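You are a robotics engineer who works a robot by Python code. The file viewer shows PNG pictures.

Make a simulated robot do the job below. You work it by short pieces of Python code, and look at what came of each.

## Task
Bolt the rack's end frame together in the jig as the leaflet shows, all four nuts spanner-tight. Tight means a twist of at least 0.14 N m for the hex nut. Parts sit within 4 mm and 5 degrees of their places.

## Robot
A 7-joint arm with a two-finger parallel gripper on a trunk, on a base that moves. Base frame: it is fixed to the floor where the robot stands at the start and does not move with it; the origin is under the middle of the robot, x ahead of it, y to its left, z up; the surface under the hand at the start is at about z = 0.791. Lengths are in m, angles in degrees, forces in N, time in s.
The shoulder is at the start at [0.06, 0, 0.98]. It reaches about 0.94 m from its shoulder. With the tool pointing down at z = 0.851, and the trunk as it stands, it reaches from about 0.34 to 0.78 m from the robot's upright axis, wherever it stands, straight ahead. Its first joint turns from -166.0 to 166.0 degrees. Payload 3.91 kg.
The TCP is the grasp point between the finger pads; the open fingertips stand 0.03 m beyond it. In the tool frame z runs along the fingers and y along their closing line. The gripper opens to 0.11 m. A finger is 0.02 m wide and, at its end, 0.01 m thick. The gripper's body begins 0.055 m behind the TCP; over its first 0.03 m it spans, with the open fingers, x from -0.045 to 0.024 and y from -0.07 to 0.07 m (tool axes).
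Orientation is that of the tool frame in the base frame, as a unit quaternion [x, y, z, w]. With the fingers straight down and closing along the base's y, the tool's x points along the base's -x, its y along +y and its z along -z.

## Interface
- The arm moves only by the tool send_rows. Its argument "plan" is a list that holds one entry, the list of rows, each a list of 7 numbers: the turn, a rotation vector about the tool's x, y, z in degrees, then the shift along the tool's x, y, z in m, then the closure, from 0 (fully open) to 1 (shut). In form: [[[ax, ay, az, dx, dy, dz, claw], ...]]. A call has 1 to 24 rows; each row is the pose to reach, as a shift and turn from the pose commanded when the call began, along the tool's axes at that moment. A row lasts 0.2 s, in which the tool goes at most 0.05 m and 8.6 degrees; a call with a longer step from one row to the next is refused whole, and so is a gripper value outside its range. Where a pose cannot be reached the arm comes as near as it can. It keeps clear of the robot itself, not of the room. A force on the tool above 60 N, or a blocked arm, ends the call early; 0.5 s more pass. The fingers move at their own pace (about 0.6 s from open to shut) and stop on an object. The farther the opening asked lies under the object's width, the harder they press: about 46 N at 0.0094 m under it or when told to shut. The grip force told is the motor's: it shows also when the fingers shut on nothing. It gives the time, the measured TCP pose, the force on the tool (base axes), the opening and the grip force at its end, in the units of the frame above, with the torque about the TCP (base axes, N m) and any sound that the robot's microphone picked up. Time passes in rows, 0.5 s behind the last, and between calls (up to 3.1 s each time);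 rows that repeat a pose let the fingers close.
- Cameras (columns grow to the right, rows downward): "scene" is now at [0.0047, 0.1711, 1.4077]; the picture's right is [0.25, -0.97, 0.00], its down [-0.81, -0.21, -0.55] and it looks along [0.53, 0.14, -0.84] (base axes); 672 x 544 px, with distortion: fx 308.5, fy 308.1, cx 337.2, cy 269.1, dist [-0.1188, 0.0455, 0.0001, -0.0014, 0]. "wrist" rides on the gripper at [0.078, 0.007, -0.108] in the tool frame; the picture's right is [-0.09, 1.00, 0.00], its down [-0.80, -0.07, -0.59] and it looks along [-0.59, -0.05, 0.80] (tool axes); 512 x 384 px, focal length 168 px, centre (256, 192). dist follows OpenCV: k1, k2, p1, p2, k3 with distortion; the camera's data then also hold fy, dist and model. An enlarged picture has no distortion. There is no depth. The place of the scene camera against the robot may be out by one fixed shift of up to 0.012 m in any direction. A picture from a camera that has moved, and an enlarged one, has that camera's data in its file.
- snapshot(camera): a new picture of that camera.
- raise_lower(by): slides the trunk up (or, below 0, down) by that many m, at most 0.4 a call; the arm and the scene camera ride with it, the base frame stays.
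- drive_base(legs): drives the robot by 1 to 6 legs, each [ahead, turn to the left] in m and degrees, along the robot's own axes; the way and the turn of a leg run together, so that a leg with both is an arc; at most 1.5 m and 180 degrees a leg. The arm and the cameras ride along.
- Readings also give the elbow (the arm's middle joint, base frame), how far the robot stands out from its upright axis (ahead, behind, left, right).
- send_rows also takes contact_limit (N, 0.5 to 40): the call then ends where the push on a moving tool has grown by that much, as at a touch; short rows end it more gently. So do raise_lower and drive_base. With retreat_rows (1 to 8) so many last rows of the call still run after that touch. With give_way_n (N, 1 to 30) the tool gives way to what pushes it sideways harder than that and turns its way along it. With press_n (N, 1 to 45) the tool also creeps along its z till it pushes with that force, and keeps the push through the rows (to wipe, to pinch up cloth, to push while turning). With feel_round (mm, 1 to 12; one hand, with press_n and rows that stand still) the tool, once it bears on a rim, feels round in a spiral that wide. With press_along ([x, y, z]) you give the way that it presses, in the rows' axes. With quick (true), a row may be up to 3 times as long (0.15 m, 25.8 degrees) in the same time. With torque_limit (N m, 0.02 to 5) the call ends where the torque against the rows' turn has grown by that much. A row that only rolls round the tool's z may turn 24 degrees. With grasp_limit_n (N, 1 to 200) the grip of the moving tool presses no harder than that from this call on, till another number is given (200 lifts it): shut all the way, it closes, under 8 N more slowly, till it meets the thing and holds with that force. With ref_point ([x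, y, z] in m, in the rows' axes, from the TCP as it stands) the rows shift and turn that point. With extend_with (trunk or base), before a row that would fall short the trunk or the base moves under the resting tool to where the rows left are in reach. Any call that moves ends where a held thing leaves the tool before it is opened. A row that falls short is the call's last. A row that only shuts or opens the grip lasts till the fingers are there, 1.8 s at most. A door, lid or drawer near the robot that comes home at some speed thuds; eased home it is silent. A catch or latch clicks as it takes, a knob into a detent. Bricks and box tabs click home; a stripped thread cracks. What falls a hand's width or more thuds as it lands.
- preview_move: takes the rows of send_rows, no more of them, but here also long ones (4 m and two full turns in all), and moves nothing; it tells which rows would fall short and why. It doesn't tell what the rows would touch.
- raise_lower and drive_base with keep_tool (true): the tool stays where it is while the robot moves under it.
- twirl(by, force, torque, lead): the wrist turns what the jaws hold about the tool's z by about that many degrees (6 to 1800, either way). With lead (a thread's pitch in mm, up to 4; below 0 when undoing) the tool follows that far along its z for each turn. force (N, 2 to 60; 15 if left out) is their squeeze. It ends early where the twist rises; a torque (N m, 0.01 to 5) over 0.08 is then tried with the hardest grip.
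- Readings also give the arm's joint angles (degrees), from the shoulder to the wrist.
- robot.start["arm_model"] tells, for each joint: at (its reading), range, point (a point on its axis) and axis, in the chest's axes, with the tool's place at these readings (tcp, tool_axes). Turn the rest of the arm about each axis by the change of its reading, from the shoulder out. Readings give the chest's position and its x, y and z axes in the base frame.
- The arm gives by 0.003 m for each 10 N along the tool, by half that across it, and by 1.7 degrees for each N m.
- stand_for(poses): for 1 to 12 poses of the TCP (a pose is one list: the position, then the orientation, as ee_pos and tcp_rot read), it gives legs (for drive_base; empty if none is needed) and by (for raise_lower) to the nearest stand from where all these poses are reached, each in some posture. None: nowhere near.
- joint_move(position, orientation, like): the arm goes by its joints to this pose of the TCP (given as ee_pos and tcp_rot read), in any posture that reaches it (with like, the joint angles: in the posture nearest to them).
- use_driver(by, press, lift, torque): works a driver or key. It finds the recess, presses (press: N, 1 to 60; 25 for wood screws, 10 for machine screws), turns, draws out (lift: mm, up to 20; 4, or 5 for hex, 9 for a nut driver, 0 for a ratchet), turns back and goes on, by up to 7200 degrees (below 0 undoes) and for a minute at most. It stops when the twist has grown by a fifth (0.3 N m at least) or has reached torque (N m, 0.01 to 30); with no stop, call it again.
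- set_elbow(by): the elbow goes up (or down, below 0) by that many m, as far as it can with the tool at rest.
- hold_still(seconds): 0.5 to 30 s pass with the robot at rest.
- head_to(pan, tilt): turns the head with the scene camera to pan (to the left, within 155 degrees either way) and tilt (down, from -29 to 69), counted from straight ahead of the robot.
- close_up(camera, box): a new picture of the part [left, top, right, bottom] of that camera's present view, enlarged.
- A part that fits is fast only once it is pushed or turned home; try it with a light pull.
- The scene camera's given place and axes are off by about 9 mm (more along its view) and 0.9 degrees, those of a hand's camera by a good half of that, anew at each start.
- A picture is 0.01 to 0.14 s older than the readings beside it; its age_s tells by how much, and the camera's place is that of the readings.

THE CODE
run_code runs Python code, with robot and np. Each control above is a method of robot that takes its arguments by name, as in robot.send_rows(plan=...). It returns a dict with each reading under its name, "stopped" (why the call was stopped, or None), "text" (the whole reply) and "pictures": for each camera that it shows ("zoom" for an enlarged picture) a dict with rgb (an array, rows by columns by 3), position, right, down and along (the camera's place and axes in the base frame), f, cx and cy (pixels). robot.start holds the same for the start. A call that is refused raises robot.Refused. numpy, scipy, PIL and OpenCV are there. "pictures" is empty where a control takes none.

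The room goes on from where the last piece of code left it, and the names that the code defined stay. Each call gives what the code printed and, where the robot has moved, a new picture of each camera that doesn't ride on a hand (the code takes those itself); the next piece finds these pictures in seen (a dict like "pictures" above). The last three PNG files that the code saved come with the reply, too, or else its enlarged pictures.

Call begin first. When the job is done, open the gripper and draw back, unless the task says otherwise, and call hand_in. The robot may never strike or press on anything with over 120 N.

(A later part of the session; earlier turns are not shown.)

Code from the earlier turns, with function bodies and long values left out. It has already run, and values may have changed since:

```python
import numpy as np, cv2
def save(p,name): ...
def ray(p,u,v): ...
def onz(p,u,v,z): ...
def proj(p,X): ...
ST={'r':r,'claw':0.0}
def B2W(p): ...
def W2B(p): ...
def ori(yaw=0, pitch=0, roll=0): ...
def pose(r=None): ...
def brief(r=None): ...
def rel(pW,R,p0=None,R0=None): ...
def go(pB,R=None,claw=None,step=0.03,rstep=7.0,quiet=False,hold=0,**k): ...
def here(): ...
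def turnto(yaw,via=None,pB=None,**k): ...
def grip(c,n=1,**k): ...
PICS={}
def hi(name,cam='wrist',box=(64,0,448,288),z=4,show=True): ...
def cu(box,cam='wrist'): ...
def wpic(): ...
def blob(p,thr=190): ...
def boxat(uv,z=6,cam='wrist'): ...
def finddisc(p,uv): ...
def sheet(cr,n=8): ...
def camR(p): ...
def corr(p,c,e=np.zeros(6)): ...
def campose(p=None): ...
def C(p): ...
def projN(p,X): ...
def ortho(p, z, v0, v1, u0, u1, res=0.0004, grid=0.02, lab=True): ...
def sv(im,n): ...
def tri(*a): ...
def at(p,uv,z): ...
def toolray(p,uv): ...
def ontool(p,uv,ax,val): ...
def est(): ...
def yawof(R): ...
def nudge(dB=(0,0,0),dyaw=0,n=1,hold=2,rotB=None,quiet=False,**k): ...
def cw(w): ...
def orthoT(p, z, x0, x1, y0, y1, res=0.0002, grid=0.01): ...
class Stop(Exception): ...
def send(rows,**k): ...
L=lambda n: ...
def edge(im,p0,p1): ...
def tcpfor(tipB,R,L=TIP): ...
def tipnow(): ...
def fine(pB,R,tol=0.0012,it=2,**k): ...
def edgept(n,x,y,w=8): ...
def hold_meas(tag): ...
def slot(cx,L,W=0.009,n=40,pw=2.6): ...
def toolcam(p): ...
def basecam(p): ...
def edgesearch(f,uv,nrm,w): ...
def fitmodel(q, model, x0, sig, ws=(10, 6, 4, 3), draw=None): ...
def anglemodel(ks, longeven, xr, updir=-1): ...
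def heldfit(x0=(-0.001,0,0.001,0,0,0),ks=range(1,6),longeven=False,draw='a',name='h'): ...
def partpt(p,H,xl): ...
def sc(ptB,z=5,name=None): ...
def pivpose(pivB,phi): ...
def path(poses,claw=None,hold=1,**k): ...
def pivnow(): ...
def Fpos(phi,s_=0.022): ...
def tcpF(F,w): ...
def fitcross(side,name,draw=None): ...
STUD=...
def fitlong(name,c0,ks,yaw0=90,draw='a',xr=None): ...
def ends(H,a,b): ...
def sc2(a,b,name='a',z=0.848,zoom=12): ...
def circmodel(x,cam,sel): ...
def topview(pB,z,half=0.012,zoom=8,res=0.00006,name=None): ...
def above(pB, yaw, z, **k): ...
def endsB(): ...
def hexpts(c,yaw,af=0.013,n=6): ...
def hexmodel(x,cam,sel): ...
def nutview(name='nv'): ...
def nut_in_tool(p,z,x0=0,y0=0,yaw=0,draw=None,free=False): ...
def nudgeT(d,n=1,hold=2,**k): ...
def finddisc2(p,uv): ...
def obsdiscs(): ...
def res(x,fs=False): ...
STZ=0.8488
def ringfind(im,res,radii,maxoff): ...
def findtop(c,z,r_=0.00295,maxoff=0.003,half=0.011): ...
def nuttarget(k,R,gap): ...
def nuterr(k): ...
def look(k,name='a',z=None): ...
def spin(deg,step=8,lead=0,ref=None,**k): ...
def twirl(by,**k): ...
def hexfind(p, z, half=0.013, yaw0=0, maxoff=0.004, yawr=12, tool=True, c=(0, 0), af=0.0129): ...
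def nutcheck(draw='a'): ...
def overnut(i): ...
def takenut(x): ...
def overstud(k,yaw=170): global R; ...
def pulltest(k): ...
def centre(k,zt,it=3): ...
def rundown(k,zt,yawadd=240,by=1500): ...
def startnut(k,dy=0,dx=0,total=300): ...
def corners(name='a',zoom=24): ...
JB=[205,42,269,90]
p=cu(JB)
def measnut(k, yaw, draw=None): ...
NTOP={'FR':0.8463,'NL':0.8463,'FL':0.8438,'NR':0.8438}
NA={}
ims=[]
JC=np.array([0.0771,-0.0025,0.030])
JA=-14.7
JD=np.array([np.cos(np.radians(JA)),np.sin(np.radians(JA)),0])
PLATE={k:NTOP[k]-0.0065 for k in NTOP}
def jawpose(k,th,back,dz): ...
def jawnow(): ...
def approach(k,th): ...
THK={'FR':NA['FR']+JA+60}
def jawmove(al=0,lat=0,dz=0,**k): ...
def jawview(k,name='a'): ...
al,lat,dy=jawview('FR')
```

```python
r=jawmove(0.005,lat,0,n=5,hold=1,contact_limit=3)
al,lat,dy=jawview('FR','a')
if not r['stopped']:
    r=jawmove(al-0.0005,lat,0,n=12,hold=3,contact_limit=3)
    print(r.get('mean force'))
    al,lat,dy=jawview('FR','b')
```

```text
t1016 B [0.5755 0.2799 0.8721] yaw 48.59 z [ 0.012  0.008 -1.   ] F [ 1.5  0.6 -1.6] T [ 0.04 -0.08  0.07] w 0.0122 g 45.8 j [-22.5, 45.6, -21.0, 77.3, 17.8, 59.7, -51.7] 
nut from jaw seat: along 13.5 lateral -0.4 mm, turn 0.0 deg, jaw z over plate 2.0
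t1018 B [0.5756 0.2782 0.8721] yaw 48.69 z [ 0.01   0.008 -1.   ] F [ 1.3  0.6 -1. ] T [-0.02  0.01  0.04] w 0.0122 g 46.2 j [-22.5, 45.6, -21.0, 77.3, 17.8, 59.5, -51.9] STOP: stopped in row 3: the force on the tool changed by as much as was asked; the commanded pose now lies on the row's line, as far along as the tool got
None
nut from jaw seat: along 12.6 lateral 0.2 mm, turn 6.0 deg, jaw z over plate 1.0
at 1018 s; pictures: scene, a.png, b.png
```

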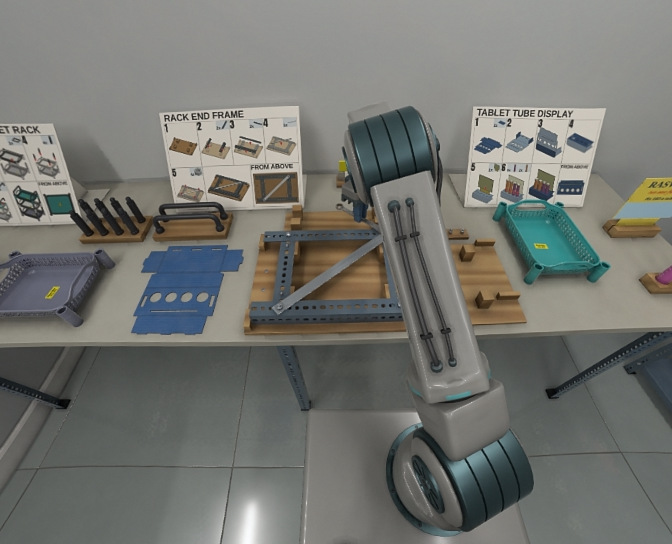

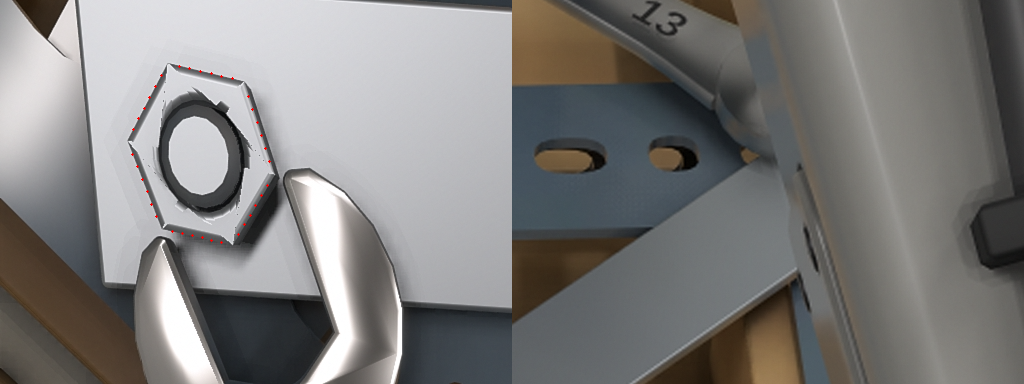

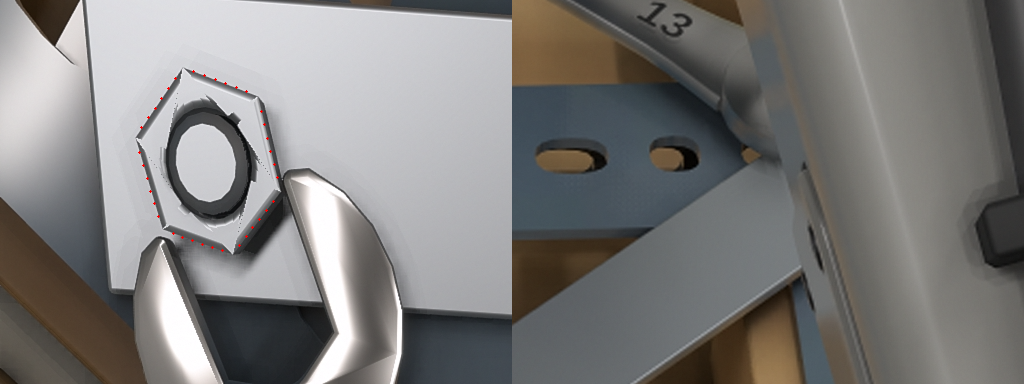

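```python
def jawturn(deg,n=None,hold=2,quiet=False,**k):
    # clockwise (tightening) about the jaw's seat, about the vertical
    n=n or max(1,int(np.ceil(abs(deg)/2.0)))
    ax=pose()[1].inv().apply([0,0,-1.])
    rows=[[*(ax*deg*i/n),0,0,0,ST['claw']] for i in range(1,n+1)]
    r=send(rows+[rows[-1]]*hold,ref_point=[float(x) for x in JC],**k)
    if not quiet or r['stopped']: brief()
    return r
jawmove(-0.004,0,0.001,n=3,hold=0,quiet=True)
jawmove(0,0,0.0065,n=3,hold=1,quiet=True)
al,lat,dy=jawview('FR','a')
jawmove(al-0.001,lat,0,n=8,hold=1,contact_limit=2)
jawturn(dy)
al,lat,dy=jawview('FR','b')
```

```text
nut from jaw seat: along 17.4 lateral 0.2 mm, turn 6.0 deg, jaw z over plate 9.0
t1022 B [0.5702 0.2666 0.8799] yaw 48.17 z [ 0.003  0.01  -1.   ] F [-0.4 -0.  -0.3] T [-0.02 -0.03  0.03] w 0.0122 g 46.0 j [-21.6, 44.3, -21.0, 78.5, 17.3, 60.1, -52.3] 
t1023 B [0.5756 0.2615 0.8791] yaw 42.28 z [ 0.003  0.009 -1.   ] F [ 0.3  0.1 -0.2] T [ 0.02  0.02 -0.01] w 0.0122 g 46.4 j [-21.4, 45.3, -22.1, 76.9, 18.4, 61.0, -47.4] 
nut from jaw seat: along -0.1 lateral 0.6 mm, turn 0.0 deg, jaw z over plate 8.9
at 1023 s; pictures: scene, a.png, b.png
```

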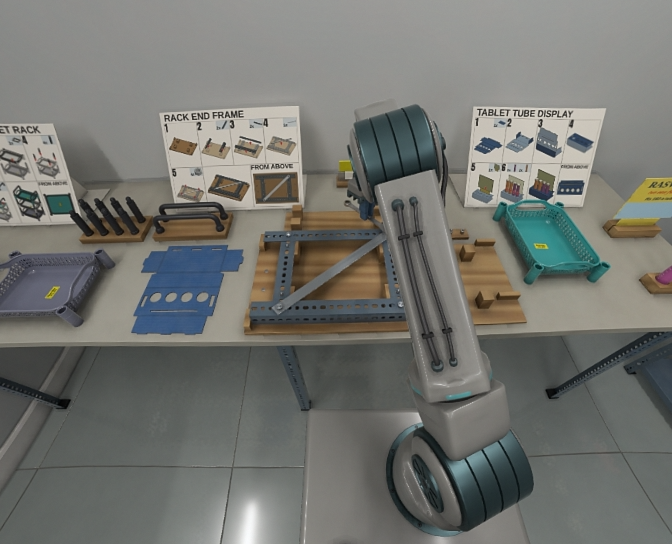

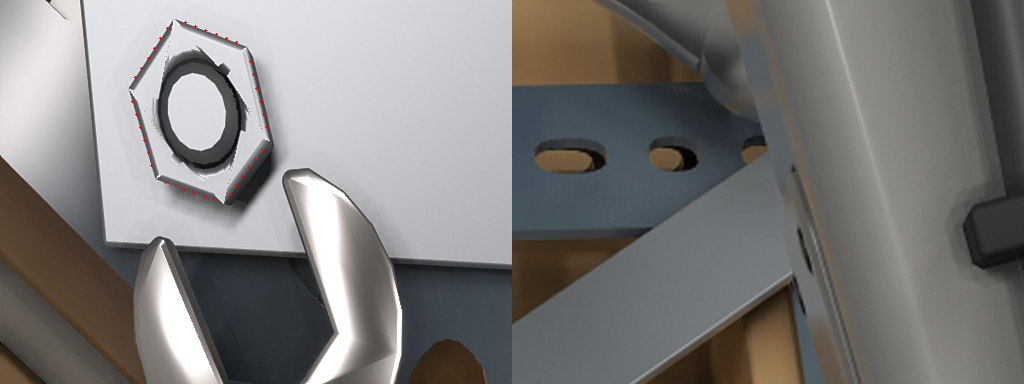

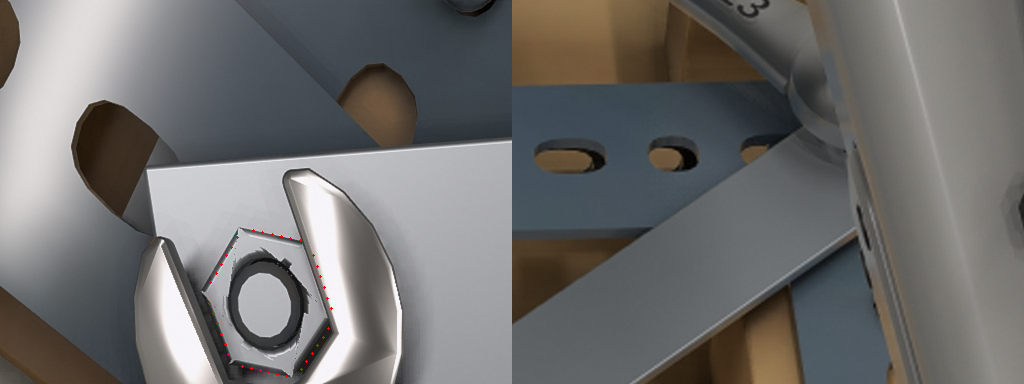

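```python
def studinjaw(k):
    p=cu([199,38,263,86]); PICS['jv']=p
    e,R=est(); Xn=R.inv().apply(B2W(np.r_[STUD[k],STZ]-e)); res_=0.00006; half=0.011
    q=toolcam(p); xs=Xn[0]+np.arange(-half,half,res_); ys=Xn[1]+np.arange(-half,half,res_); Y,X=np.meshgrid(ys,xs)
    mx,my=projN(q,np.stack([X,Y,np.full_like(X,Xn[2])],-1))
    raw=cv2.remap(p['rgb'],mx.astype(np.float32),my.astype(np.float32),cv2.INTER_CUBIC,borderMode=cv2.BORDER_REPLICATE)
    j,i=ringfind(raw,res_,[0.00295],0.003); x=np.array([Xn[0]-half+i*res_,Xn[1]-half+j*res_,Xn[2]])
    # carry the point along the vertical to the jaw's own level
    up=R.inv().apply([0,0,1.]); x2=x+up*(0.027-x[2])/up[2]
    d=x2[:2]-JC[:2]; al=d@JD[:2]; lat=d@np.array([-JD[1],JD[0]])
    im=p['rgb'].copy(); P,_,_=circmodel(np.r_[x,0.00295],None,None)
    for u in np.stack(projN(q,P),1): cv2.circle(im,(int(round(u[0])),int(round(u[1]))),1,(255,0,0),-1)
    dz=jawnow()[2]-PLATE[k]
    print('stud from jaw seat: along %.2f lateral %.2f mm, jaw z over plate %.1f'%(al*1e3,lat*1e3,dz*1e3))
    return al,lat,dz,im
al,lat,dz,im1=studinjaw('FR')
jawmove(al-0.001,lat,-0.001,hold=2,quiet=True)
al,lat,dz,im1=studinjaw('FR')
r=jawmove(0,lat,-(dz-0.0012),n=14,hold=2,contact_limit=1.8)
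al,lat,dz,im2=studinjaw('FR')
sv(np.hstack([im1,im2]),'a')
```

```text
stud from jaw seat: along 0.02 lateral 0.18 mm, jaw z over plate 8.9
stud from jaw seat: along 1.61 lateral 0.52 mm, jaw z over plate 9.0
t1025 B [0.5758 0.2631 0.8758] yaw 42.28 z [ 0.003  0.005 -1.   ] F [-0.9  1.2  0.9] T [-0.09  0.07  0.  ] w 0.0122 g 46.1 j [-21.6, 45.7, -22.1, 76.8, 18.3, 60.9, -47.2] STOP: stopped in row 5: the force on the tool changed by as much as was asked; the commanded pose now lies on the row's line, as far along as the tool got
stud from jaw seat: along 1.32 lateral -0.27 mm, jaw z over plate 6.3
at 1025 s; pictures: scene, a.png
```

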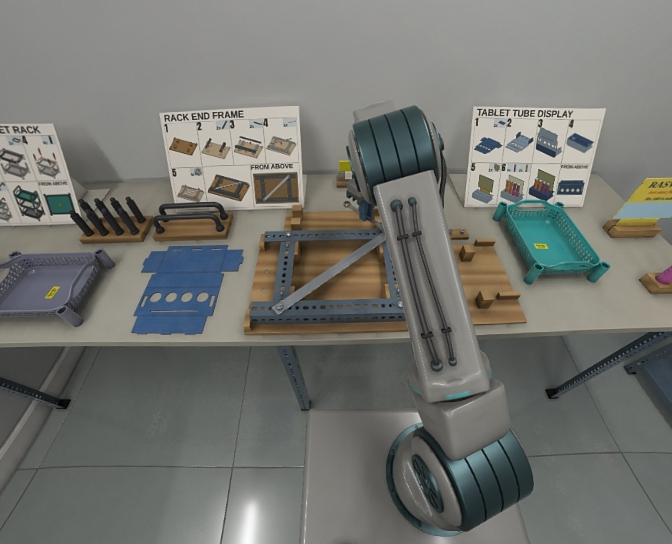

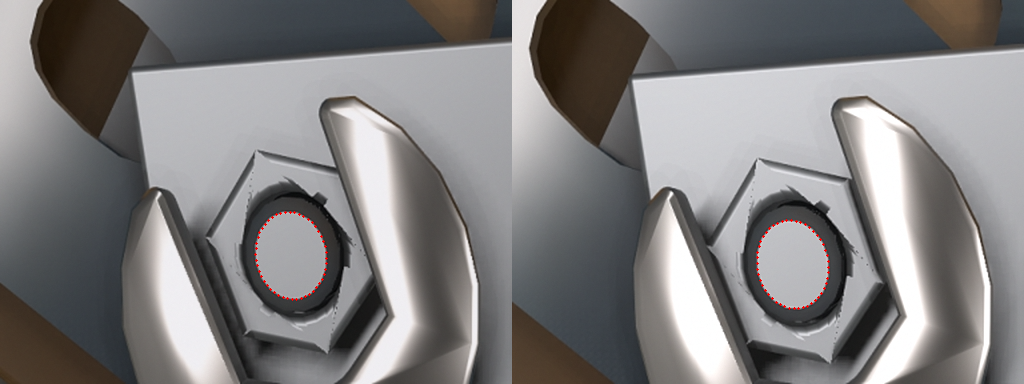

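```python
def jawslide(lat,n=8,hold=6,press=1.5,al=0):
    d=np.array([-JD[1],JD[0],0])*lat+JD*al
    rows=[[0,0,0,*(d*i/n),ST['claw']] for i in range(1,n+1)]
    r=send(rows+[rows[-1]]*hold,press_n=press); brief(); print(r.get('mean force')); return r
jawslide(-0.0006)
al,lat,dz,im=studinjaw('FR'); sv(im,'a')
```

```text
t1028 B [0.5766 0.2628 0.8715] yaw 42.13 z [ 0.002  0.007 -1.   ] F [0.2 0.1 0.9] T [-0.1   0.17 -0.06] w 0.0122 g 46.1 j [-21.4, 46.2, -21.8, 76.8, 18.4, 60.3, -47.2] 
[-1.17, 0.45, -0.41]
stud from jaw seat: along 1.72 lateral 0.20 mm, jaw z over plate 0.7
at 1028 s; pictures: scene, a.png
```

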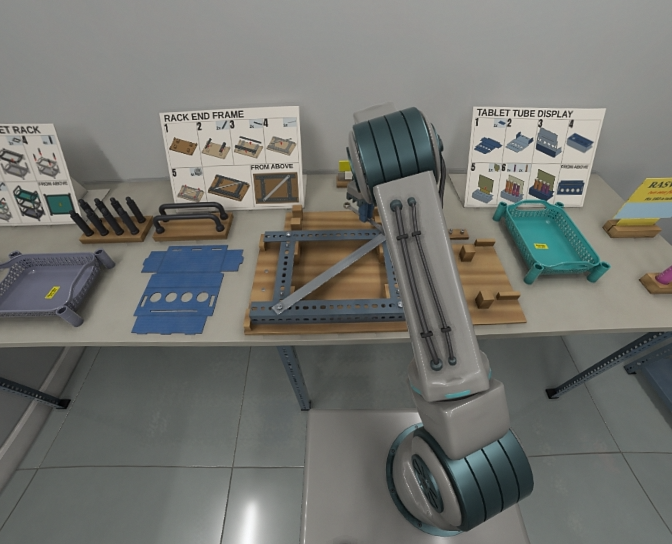

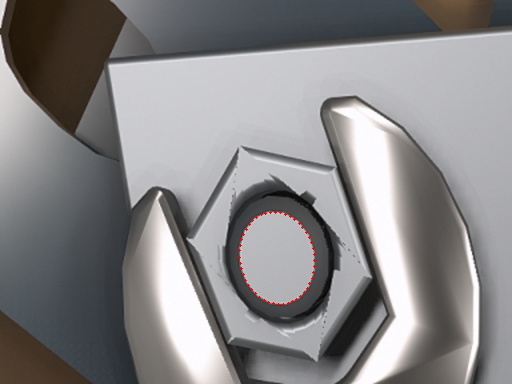

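```python
def twist(n=3):
    T=[];F=[]
    for i in range(n):
        r=robot.hold_still(seconds=0.6); ST['r']=r; T.append(r['ft_torque']); F.append(r['mean force'])
    T=np.mean(T,0); F=np.mean(F,0); R_=pose()[1]; rr=-R_.apply(JC)
    return T[2]+np.cross(rr,F)[2],T[2],R_.inv().apply(F)
def show():
    t,tz,F=twist(); y=yawof(est()[1]); print('yaw %.1f twist %.3f (Tz %.3f) F tool'%(y,t,tz),F.round(1),'z %.1f'%((jawnow()[2]-PLATE[CUR])*1e3)); return t,y
CUR='FR'
jawmove(0.001,0,0.0007,hold=2,quiet=True); show()
for i in range(4):
    r=jawturn(3,n=3,hold=1,quiet=True,contact_limit=4); t,y=show()
    if t>0.15 or r['stopped']: break
al,lat,dz,im=studinjaw('FR'); sv(im,'a')
```

```text
yaw 42.1 twist -0.002 (Tz -0.083) F tool [-0.2  1.1 -0.7] z 1.7
yaw 39.2 twist -0.006 (Tz 0.000) F tool [-0.5 -0.1 -0.7] z 1.0
yaw 36.3 twist -0.018 (Tz -0.017) F tool [-0.1 -0.  -0. ] z 1.1
yaw 32.9 twist 0.011 (Tz -0.103) F tool [-1.   1.5 -0.3] z 0.3
yaw 30.0 twist 0.003 (Tz -0.127) F tool [-0.6  1.7  0. ] z 0.3
stud from jaw seat: along 0.96 lateral 0.17 mm, jaw z over plate 0.3
at 1042 s; pictures: scene, a.png
```

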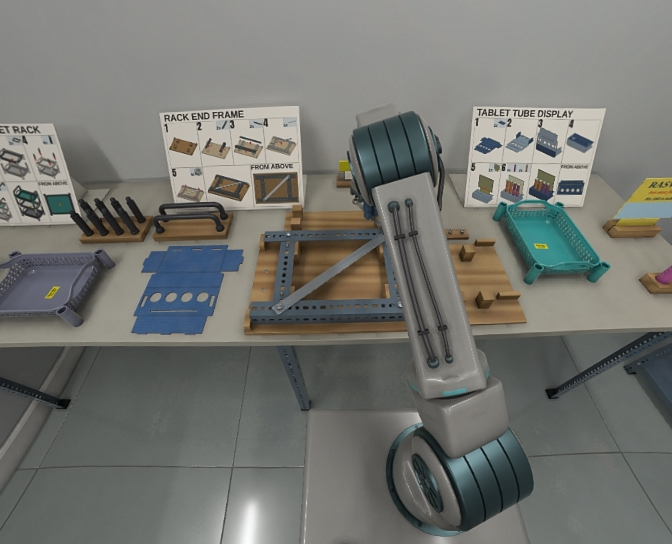

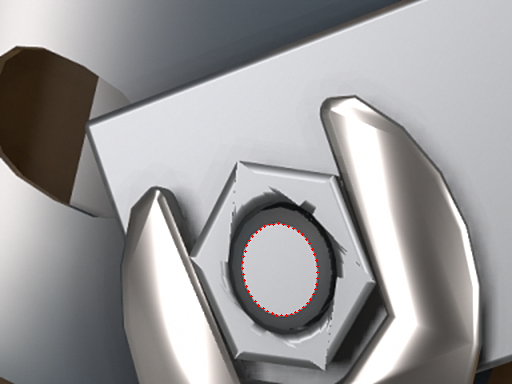

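```python
jawmove(0,0,0.0007,hold=1,quiet=True)
for i in range(14):
    r=jawturn(5,n=4,hold=1,quiet=True,contact_limit=4); t,y=show()
    if t>0.10 or r['stopped']: break
al,lat,dz,im=studinjaw('FR'); sv(im,'a')
```

```text
yaw 25.3 twist 0.011 (Tz -0.013) F tool [-0.7  0.3  0.1] z 0.3
t1047 B [0.5936 0.2371 0.8704] yaw 20.46 z [ 0.005  0.009 -1.   ] F [-1.4  1.1  0.1] T [ 0.07  0.03 -0.11] w 0.0122 g 46.4 j [-20.4, 48.7, -25.7, 73.3, 22.2, 62.5, -29.9] STOP: stopped in row 5: the force on the tool changed by as much as was asked; the commanded pose now lies on the row's line, as far along as the tool got
yaw 20.4 twist 0.013 (Tz -0.103) F tool [0.1 1.5 0.3] z -0.4
stud from jaw seat: along 0.46 lateral 0.29 mm, jaw z over plate -0.4
at 1049 s; pictures: scene, a.png
```

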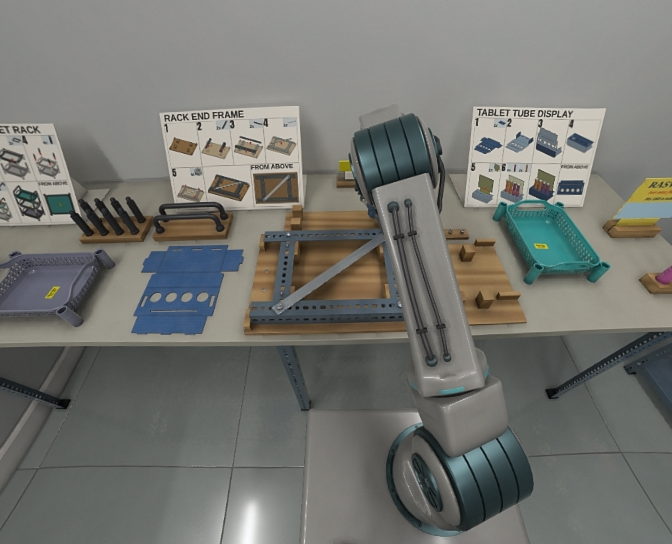

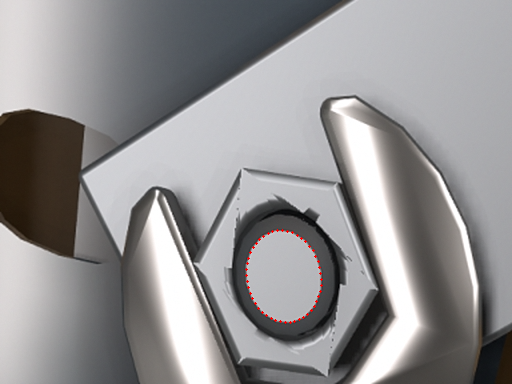

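```python
jawmove(0,0.0002,0.0015,hold=2,quiet=True); show()
r=jawturn(10,n=12,hold=0,torque_limit=0.10); print(r['text']); show()
al,lat,dz,im=studinjaw('FR'); sv(im,'a')
```

```text
yaw 20.5 twist -0.006 (Tz -0.053) F tool [0.2 0.6 0.9] z 1.8
t1053 B [0.5931 0.2344 0.8726] yaw 17.98 z [ 0.005  0.012 -1.   ] F [ 0.1  0.2 -1.5] T [-0.01  0.   -0.02] w 0.0122 g 46.2 j [-20.3, 48.8, -26.2, 72.9, 22.5, 62.9, -27.8] STOP: stopped in row 5: the torque grew by the amount asked; the commanded pose is now the measured one
time_s: 1053.2
ee_pos: [0.5474, 0.3273, 0.8726]
tcp_rot: [-0.236, 0.972, 0.006, 0.003]
ft_force: [0.1, 0.2, -1.5]
ft_torque: [-0.01, 0.0, -0.02]
gripper_width: 0.0122
grip_force: 46.2
joint angles: [-20.3, 48.8, -26.2, 72.9, 22.5, 62.9, -27.8]
elbow: [0.2186, 0.3117, 1.1993]
joints allow a turn about the tool's z of: [220.0, -180.0]
trunk travel left (down, up): [-0.425, 0.185]
robot x, y, heading: [-0.1178, 0.173, 7.6]
stands out: [0.73, 0.256, 0.258, 0.258]
chest position: [-0.1202, 0.1744, 0.9806]
chest axes: [[0.991, 0.134, -0.0002], [-0.134, 0.991, -0.0001], [0.0002, 0.0001, 1.0]]
head pan, tilt: [0.0, 50.0]
stopped in row 5: the torque grew by the amount asked; the commanded pose is now the measured one
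yaw 18.0 twist 0.024 (Tz 0.037) F tool [ 0.1 -0.2  0.6] z 1.8
stud from jaw seat: along 0.24 lateral 0.07 mm, jaw z over plate 1.8
at 1055 s; pictures: scene, a.png
```

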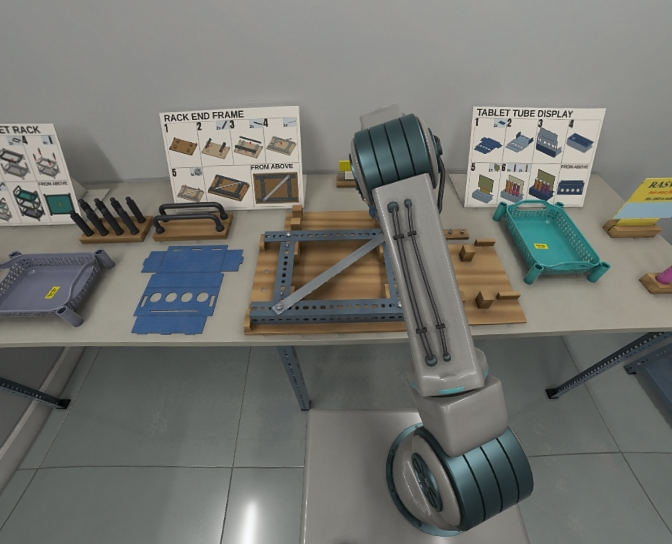

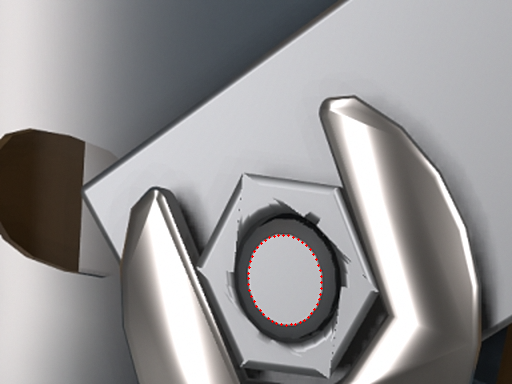

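```python
def extra(r):
    ex={a:b for a,b in r.items() if 'sound' in a or 'hear' in a}
    if ex or 'sound' in r['text'] or 'crack' in r['text']: print('SOUND',ex,r['text'][-200:])
for i in range(16):
    r=jawturn(0.5,n=1,hold=0,quiet=True); extra(r)
    R_=pose()[1]; t0=r['ft_torque'][2]+np.cross(-R_.apply(JC),r['ft_force'])[2]; print('end %.2f'%t0,end=' ')
    t,y=show()
    if t>0.2: break
al,lat,dz,im=studinjaw('FR'); sv(im,'a')
```

```text
end 0.04 yaw 17.5 twist 0.004 (Tz -0.003) F tool [-0.1  0.1  1.6] z 2.1
end -0.01 yaw 17.1 twist 0.003 (Tz 0.077) F tool [-0.2 -1.   0.3] z 1.0
end 0.13 yaw 16.6 twist 0.038 (Tz 0.017) F tool [-1.   0.3  0.1] z 1.5
end 0.10 yaw 15.9 twist 0.023 (Tz -0.073) F tool [1.6 1.2 0.5] z 1.7
end 0.13 yaw 15.2 twist 0.064 (Tz -0.087) F tool [-0.6  2.   0.6] z 1.8
end 0.05 yaw 15.1 twist 0.015 (Tz -0.130) F tool [-0.   1.9  2. ] z 1.9
end -0.03 yaw 14.4 twist -0.004 (Tz -0.043) F tool [-0.3  0.5  0.1] z 1.0
end 0.17 yaw 13.9 twist 0.028 (Tz -0.010) F tool [0.5 0.5 1.3] z 1.2
end 0.10 yaw 13.3 twist 0.024 (Tz -0.053) F tool [1.9 0.9 0.4] z 1.3
end -0.03 yaw 13.3 twist -0.010 (Tz -0.117) F tool [0.4 1.4 0.8] z 1.2
end 0.09 yaw 12.7 twist 0.004 (Tz -0.053) F tool [-0.1  0.7  0.3] z 1.4
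end 0.03 yaw 12.1 twist 0.020 (Tz -0.013) F tool [0.4 0.4 1.7] z 2.1
end 0.10 yaw 11.8 twist -0.008 (Tz 0.080) F tool [-1.7 -1.1  0.4] z 2.8
end -0.04 yaw 11.2 twist 0.048 (Tz 0.137) F tool [ 0.5 -1.2  0.9] z 2.5
end 0.07 yaw 11.0 twist 0.045 (Tz 0.153) F tool [-0.  -1.4 -0.1] z 2.0
end -0.02 yaw 10.4 twist 0.020 (Tz 0.137) F tool [-0.2 -1.5  0.4] z 1.9
stud from jaw seat: along 0.52 lateral -0.13 mm, jaw z over plate 1.9
at 1092 s; pictures: scene, a.png
```

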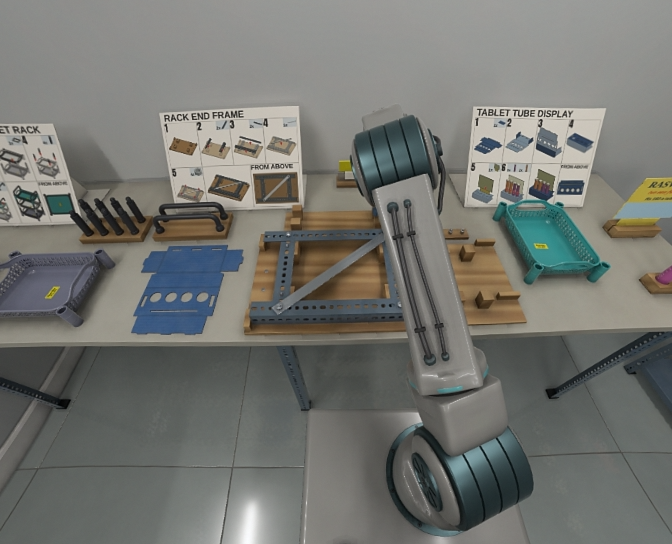

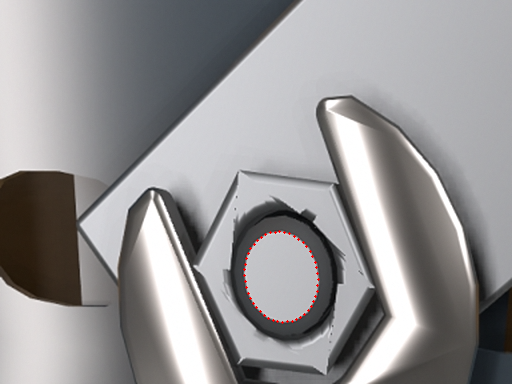

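```python
def tnow(r):
    R_=pose(r)[1]; return r['ft_torque'][2]+np.cross(-R_.apply(JC),r['ft_force'])[2]
for i in range(14):
    r=jawturn(2,n=3,hold=0,quiet=True); extra(r)
    t0=tnow(r); print('end %.2f'%t0,end=' ')
    t,y=show()
    if t>0.17 or t0>0.35: break
al,lat,dz,im=studinjaw('FR'); sv(im,'a')
```

```text
end 0.15 yaw 8.4 twist 0.072 (Tz 0.100) F tool [-0.9 -0.3  0.9] z 1.9
end 0.17 yaw 5.9 twist 0.011 (Tz 0.040) F tool [-0.2 -0.4  1.8] z 1.9
end 0.09 yaw 4.4 twist 0.015 (Tz 0.103) F tool [-1.8 -1.1  1. ] z 3.1
end 0.10 yaw 2.3 twist 0.067 (Tz 0.150) F tool [ 0.  -1.1  0.7] z 1.5
end 0.03 yaw 0.1 twist 0.046 (Tz 0.117) F tool [ 0.6 -1.   1.8] z 2.9
end 0.18 yaw -2.1 twist 0.081 (Tz 0.080) F tool [-0.5  0.   0. ] z 2.5
end 0.10 yaw -4.1 twist 0.056 (Tz -0.007) F tool [-0.9  0.9 -1.9] z 1.9
end 0.21 yaw -6.0 twist 0.008 (Tz 0.060) F tool [ 0.1 -0.7  0.2] z 1.5
end 0.21 yaw -7.7 twist 0.047 (Tz 0.153) F tool [ 0.  -1.4 -0. ] z 1.2
end 0.17 yaw -9.8 twist 0.028 (Tz 0.107) F tool [-1.6 -1.   1.6] z 2.3
end 0.24 yaw -12.2 twist 0.030 (Tz 0.033) F tool [-1.6 -0.   1.9] z 1.9
end 0.19 yaw -13.8 twist 0.103 (Tz 0.130) F tool [-2.8 -0.3 -0. ] z 1.8
end 0.04 yaw -15.7 twist 0.003 (Tz 0.047) F tool [-0.2 -0.6  0.2] z 2.0
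end 0.19 yaw -18.3 twist 0.124 (Tz 0.003) F tool [2.3 1.5 2.2] z 2.0
stud from jaw seat: along 0.25 lateral -0.10 mm, jaw z over plate 2.0
at 1131 s; pictures: scene, a.png
```

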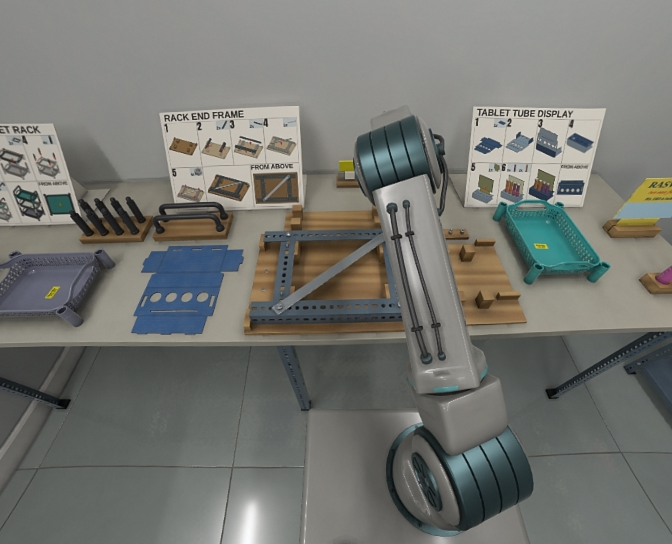

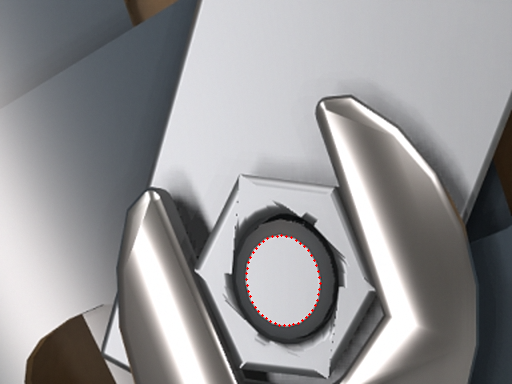

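```python
import inspect
show()
for i in range(4):
    r=jawturn(2.5,n=3,hold=0,quiet=True); print('yaw %.1f tnow %.3f'%(yawof(est()[1]),tnow(r))); extra(r)
    if tnow(r)>0.33: break
show(); print(r['text']); jawview('FR')
```

```text
yaw -18.4 twist 0.013 (Tz -0.090) F tool [1.7 1.3 1.9] z 2.0
yaw -20.4 tnow 0.258
yaw -23.1 tnow 0.154
yaw -25.3 tnow 0.191
yaw -27.8 tnow 0.229
yaw -28.1 twist 0.132 (Tz 0.033) F tool [2.5 1.2 2. ] z 1.7
time_s: 1136.7
ee_pos: [0.5553, 0.267, 0.8716]
tcp_rot: [0.161, 0.987, 0.004, 0.003]
ft_force: [-0.9, 2.3, -1.4]
ft_torque: [0.02, 0.04, 0.08]
gripper_width: 0.0122
grip_force: 46.2
joint angles: [-19.7, 50.0, -34.7, 74.6, 29.5, 63.7, 8.0]
elbow: [0.2287, 0.3055, 1.1991]
joints allow a turn about the tool's z of: [180.0, -230.0]
trunk travel left (down, up): [-0.425, 0.185]
robot x, y, heading: [-0.1178, 0.173, 7.6]
stands out: [0.731, 0.256, 0.258, 0.258]
chest position: [-0.1204, 0.1745, 0.9806]
chest axes: [[0.991, 0.1342, -0.0001], [-0.1342, 0.991, -0.0003], [0.0, 0.0003, 1.0]]
head pan, tilt: [0.0, 50.0]
nut from jaw seat: along 0.0 lateral 0.2 mm, turn -4.0 deg, jaw z over plate 1.7
at 1139 s; pictures: scene, a.png
```

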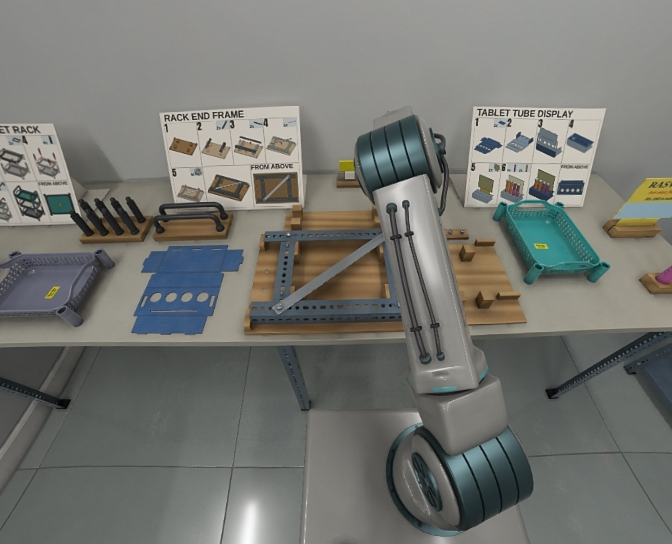

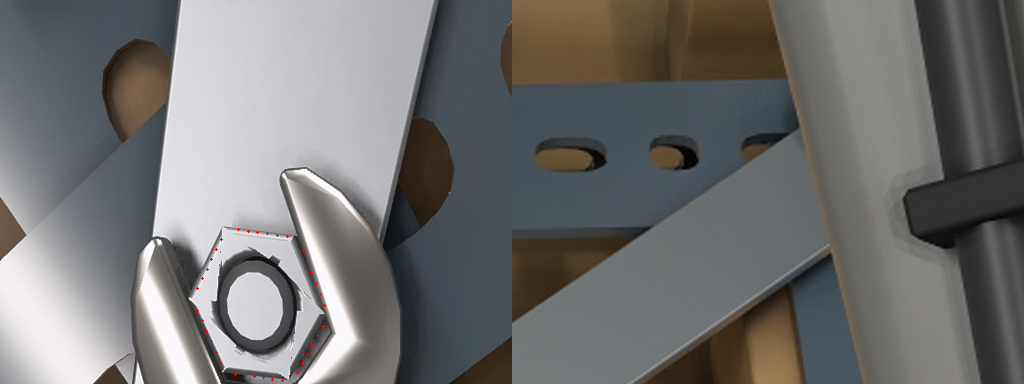

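```python
L=[]
for i in range(7):
    r=jawturn(1.0,n=2,hold=0,quiet=True); L.append(tnow(r)); print('yaw %.1f tnow %.3f'%(yawof(est()[1]),tnow(r)),r['ft_force'],r['ft_torque']); extra(r)
    if tnow(r)>0.35: break
print(np.mean(L)); show(); jawview('FR')
```

```text
yaw -29.0 tnow 0.233 [-1.9, 2.3, -2.6] [0.0, -0.01, 0.11]
yaw -30.1 tnow 0.149 [-0.8, 1.5, -1.6] [0.01, -0.13, 0.06]
yaw -31.1 tnow 0.195 [-0.3, 2.4, -2.2] [-0.02, -0.03, 0.03]
yaw -32.2 tnow 0.271 [1.6, 1.9, -1.5] [-0.06, -0.04, 0.09]
yaw -32.8 tnow 0.210 [1.3, 2.0, -1.5] [0.01, -0.07, 0.03]
yaw -34.0 tnow 0.173 [1.0, 1.6, -0.8] [-0.06, -0.02, 0.03]
yaw -35.1 tnow 0.202 [1.1, 1.1, -1.6] [0.04, -0.11, 0.09]
0.20464832372994474
yaw -35.2 twist 0.074 (Tz 0.030) F tool [-0.1  0.6  1.6] z 2.5
nut from jaw seat: along -0.2 lateral 0.3 mm, turn -4.0 deg, jaw z over plate 2.5
at 1146 s; pictures: scene, a.png
```

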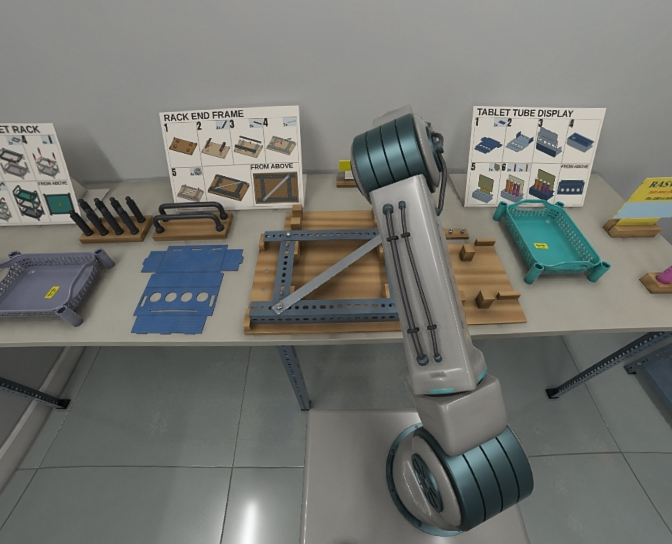

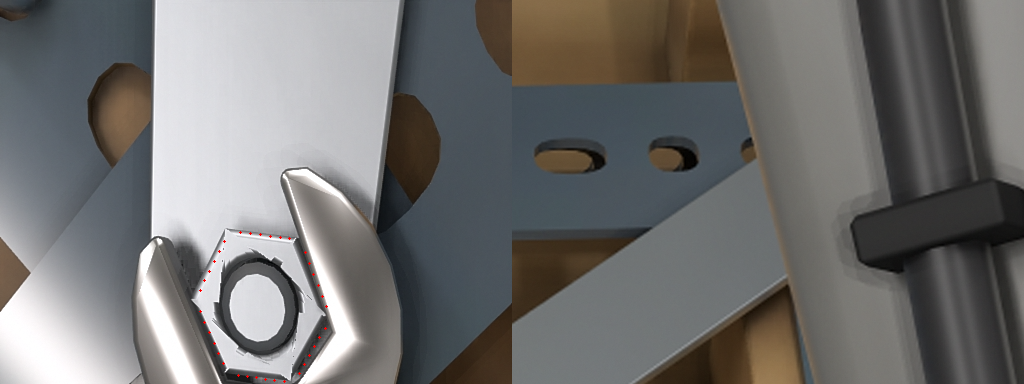

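```python
jawturn(-2.5,n=2,hold=2); show()
r=jawmove(0,0,0.016,n=8,contact_limit=5); 
show()
al,lat,dz,im=studinjaw('FR'); sv(im,'a')
```

```text
t1147 B [0.5892 0.1662 0.8735] yaw -32.63 z [ 0.014  0.008 -1.   ] F [ 0.7 -0.7 -0.7] T [ 0.01  0.02 -0.04] w 0.0122 g 46.5 j [-20.4, 50.0, -36.8, 75.4, 31.2, 63.9, 11.1] 
yaw -32.6 twist 0.042 (Tz -0.063) F tool [0.8 1.3 1. ] z 3.3
t1151 B [0.5882 0.1684 0.8876] yaw -32.49 z [ 0.012  0.004 -1.   ] F [-0.3  0.7 -0.7] T [ 0.01 -0.    0.03] w 0.0122 g 45.9 j [-20.5, 48.9, -37.2, 74.7, 30.5, 65.5, 11.6] 
yaw -32.5 twist -0.034 (Tz -0.013) F tool [-0.1 -0.3  0.5] z 16.9
stud from jaw seat: along 0.62 lateral 0.32 mm, jaw z over plate 16.9
at 1152 s; pictures: scene, a.png
```

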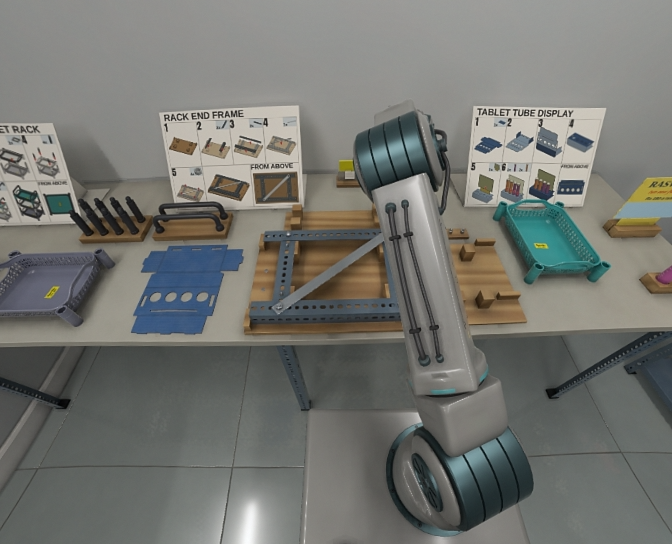

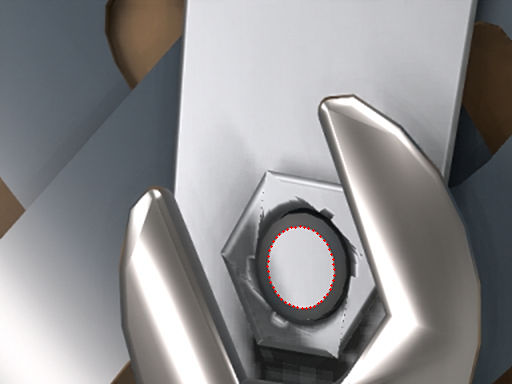

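```python
e,R=est(); go(np.r_[e[:2],0.91],R,quiet=True)
p,R=jawpose('FL',48.3,0.001,0.045); go(p,R,step=0.025,quiet=True)
p,R=jawpose('FL',48.3,0.001,0.020); go(p,R,step=0.01,hold=3); CUR='FL'
print(jawview('FL','a')); al,lat,dz,im=studinjaw('FL'); 
w=robot.snapshot(camera='wrist')['pictures']['wrist']['rgb']; sv(np.hstack([im,w]),'b')
z=sc(np.r_[STUD['FL']+np.array([0.05,0]),0.843],4,'c')
```

```text
t1158 B [0.5694 0.5344 0.8906] yaw 48.33 z [ 0.012  0.013 -1.   ] F [-0.6 -0.6  0.3] T [-0.02 -0.04 -0.01] w 0.0122 g 46.0 j [-38.9, 58.3, -19.0, 48.3, 17.1, 74.5, -25.8] 
nut from jaw seat: along 1.1 lateral -1.8 mm, turn 0.0 deg, jaw z over plate 21.7
(np.float64(0.001071069188096191), np.float64(-0.0017601362366765298), np.float64(0.0))
stud from jaw seat: along 0.96 lateral -1.78 mm, jaw z over plate 21.7
at 1158 s; pictures: scene, a.png, b.png, c.png
```

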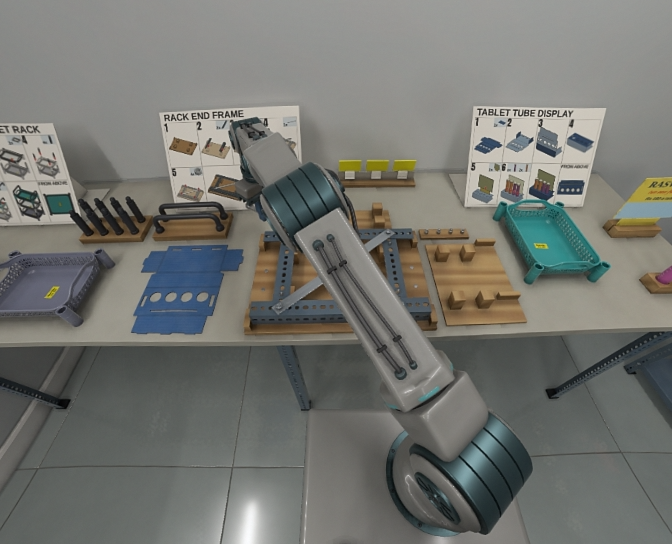

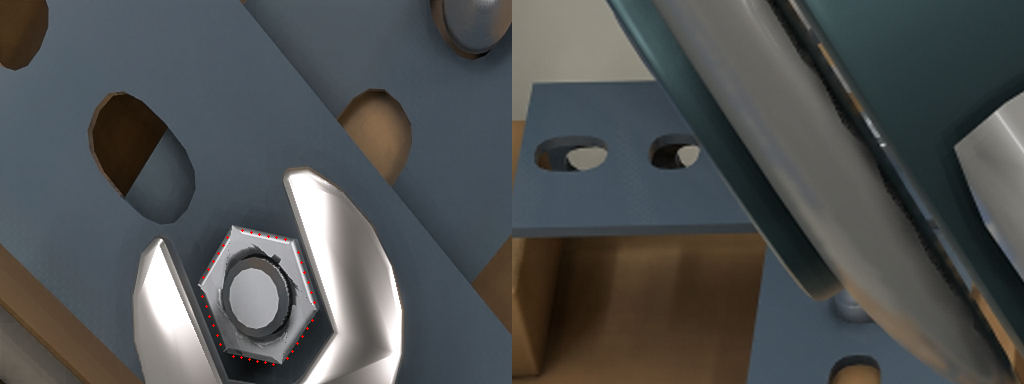

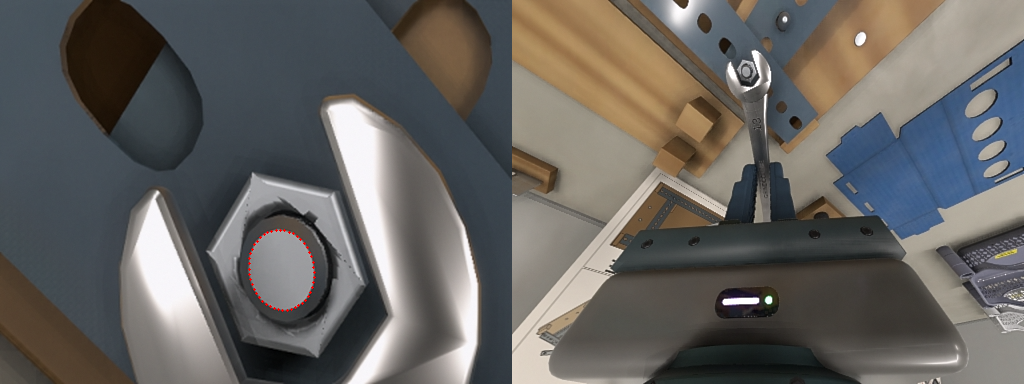

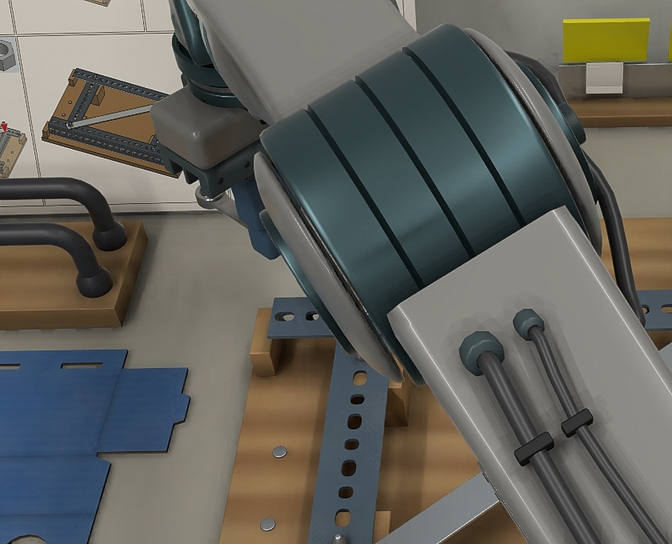

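```python
p=seen['scene']
def sray(p,u,v):
    K=np.array([[308.5,0,337.2],[0,308.1,269.1],[0,0,1]]); d=np.array([-0.1188,0.0455,0.0001,-0.0014,0])
    x,y=cv2.undistortPoints(np.array([[[u,v]]],float),K,d)[0,0]
    return np.array(p['position']),np.array(p['along'])+x*np.array(p['right'])+y*np.array(p['down'])
def onz(u,v,z):
    o,d=sray(p,u,v); return W2B(o+d*(z-o[2])/d[2])
print('leaflet foot',onz(172,209,0.781),onz(262,208,0.781)); print('handle rack',onz(236,215,0.79),onz(230,238,0.79),onz(222,205,0.83))
jawmove(0,lat-0.0002,-(dz-0.0095),n=5,hold=3,contact_limit=3)
al,lat,dz,im=studinjaw('FL'); print(jawview('FL','a')); sv(im,'b')
```

```text
leaflet foot [0.74119727 0.87107981 0.781     ] [0.73030529 0.56370721 0.781     ]
handle rack [0.68769773 0.63937904 0.79      ] [0.58351245 0.63741577 0.79      ] [0.68941485 0.67386777 0.83      ]
t1160 B [0.5723 0.5348 0.8786] yaw 48.33 z [ 0.012  0.013 -1.   ] F [ 0.5 -0.5 -0.7] T [0. 0. 0.] w 0.0122 g 45.8 j [-38.5, 59.7, -18.8, 47.4, 17.2, 74.0, -25.8] 
stud from jaw seat: along 3.30 lateral 1.30 mm, jaw z over plate 10.2
nut from jaw seat: along 3.3 lateral 1.5 mm, turn 1.0 deg, jaw z over plate 10.2
(np.float64(0.003257005054264298), np.float64(0.0014733126863720923), np.float64(1.0))
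at 1160 s; pictures: scene, a.png, b.png
```

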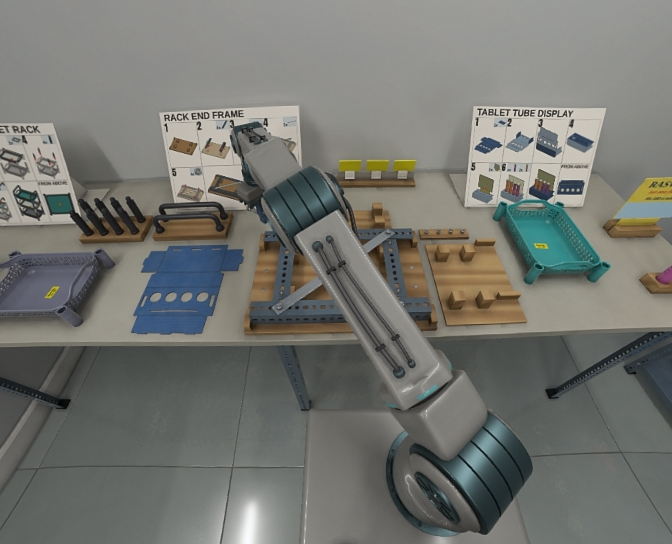

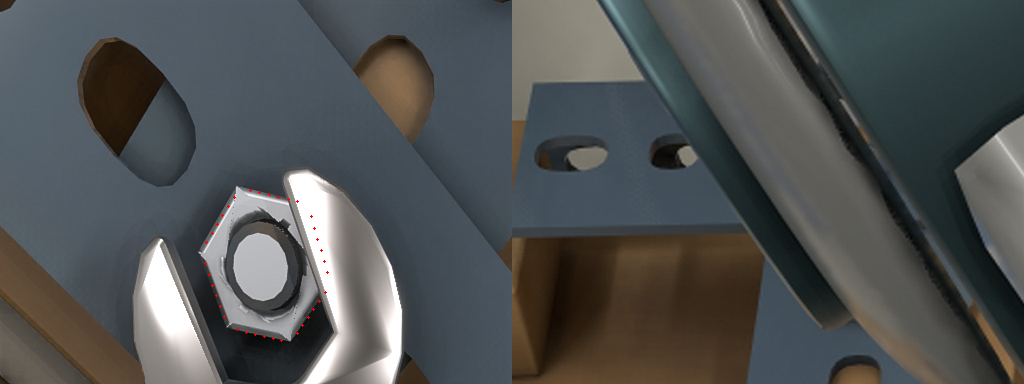

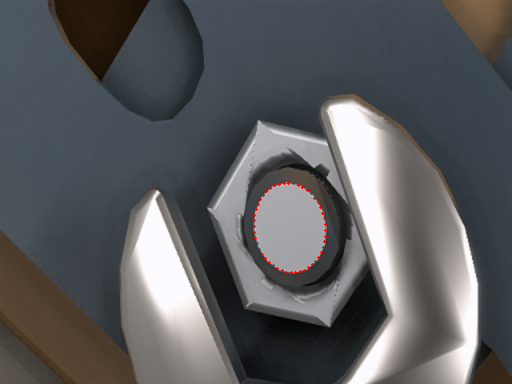

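```python
def centre(k,tol=0.00035,nmax=5,alt=0.0012,dzt=0.0092):
    for i in range(nmax):
        al,lat,dz,im=studinjaw(k)
        if abs(lat-0.0002)<tol and 0.0003<al<0.0025: break
        jawmove(0.8*(al-alt),0.8*(lat-0.0002),0.7*(dzt-dz),n=2,hold=3,quiet=True,contact_limit=3)
    return al,lat,dz,im
al,lat,dz,im=centre('FL'); print(jawview('FL','a')); sv(im,'b')
```

```text
stud from jaw seat: along 3.30 lateral 1.30 mm, jaw z over plate 10.2
stud from jaw seat: along 1.72 lateral 0.79 mm, jaw z over plate 9.1
stud from jaw seat: along 0.67 lateral 0.29 mm, jaw z over plate 9.8
nut from jaw seat: along 0.6 lateral 0.5 mm, turn 1.0 deg, jaw z over plate 9.8
(np.float64(0.0005550274151268388), np.float64(0.00047052715979980337), np.float64(1.0))
at 1162 s; pictures: scene, a.png, b.png
```

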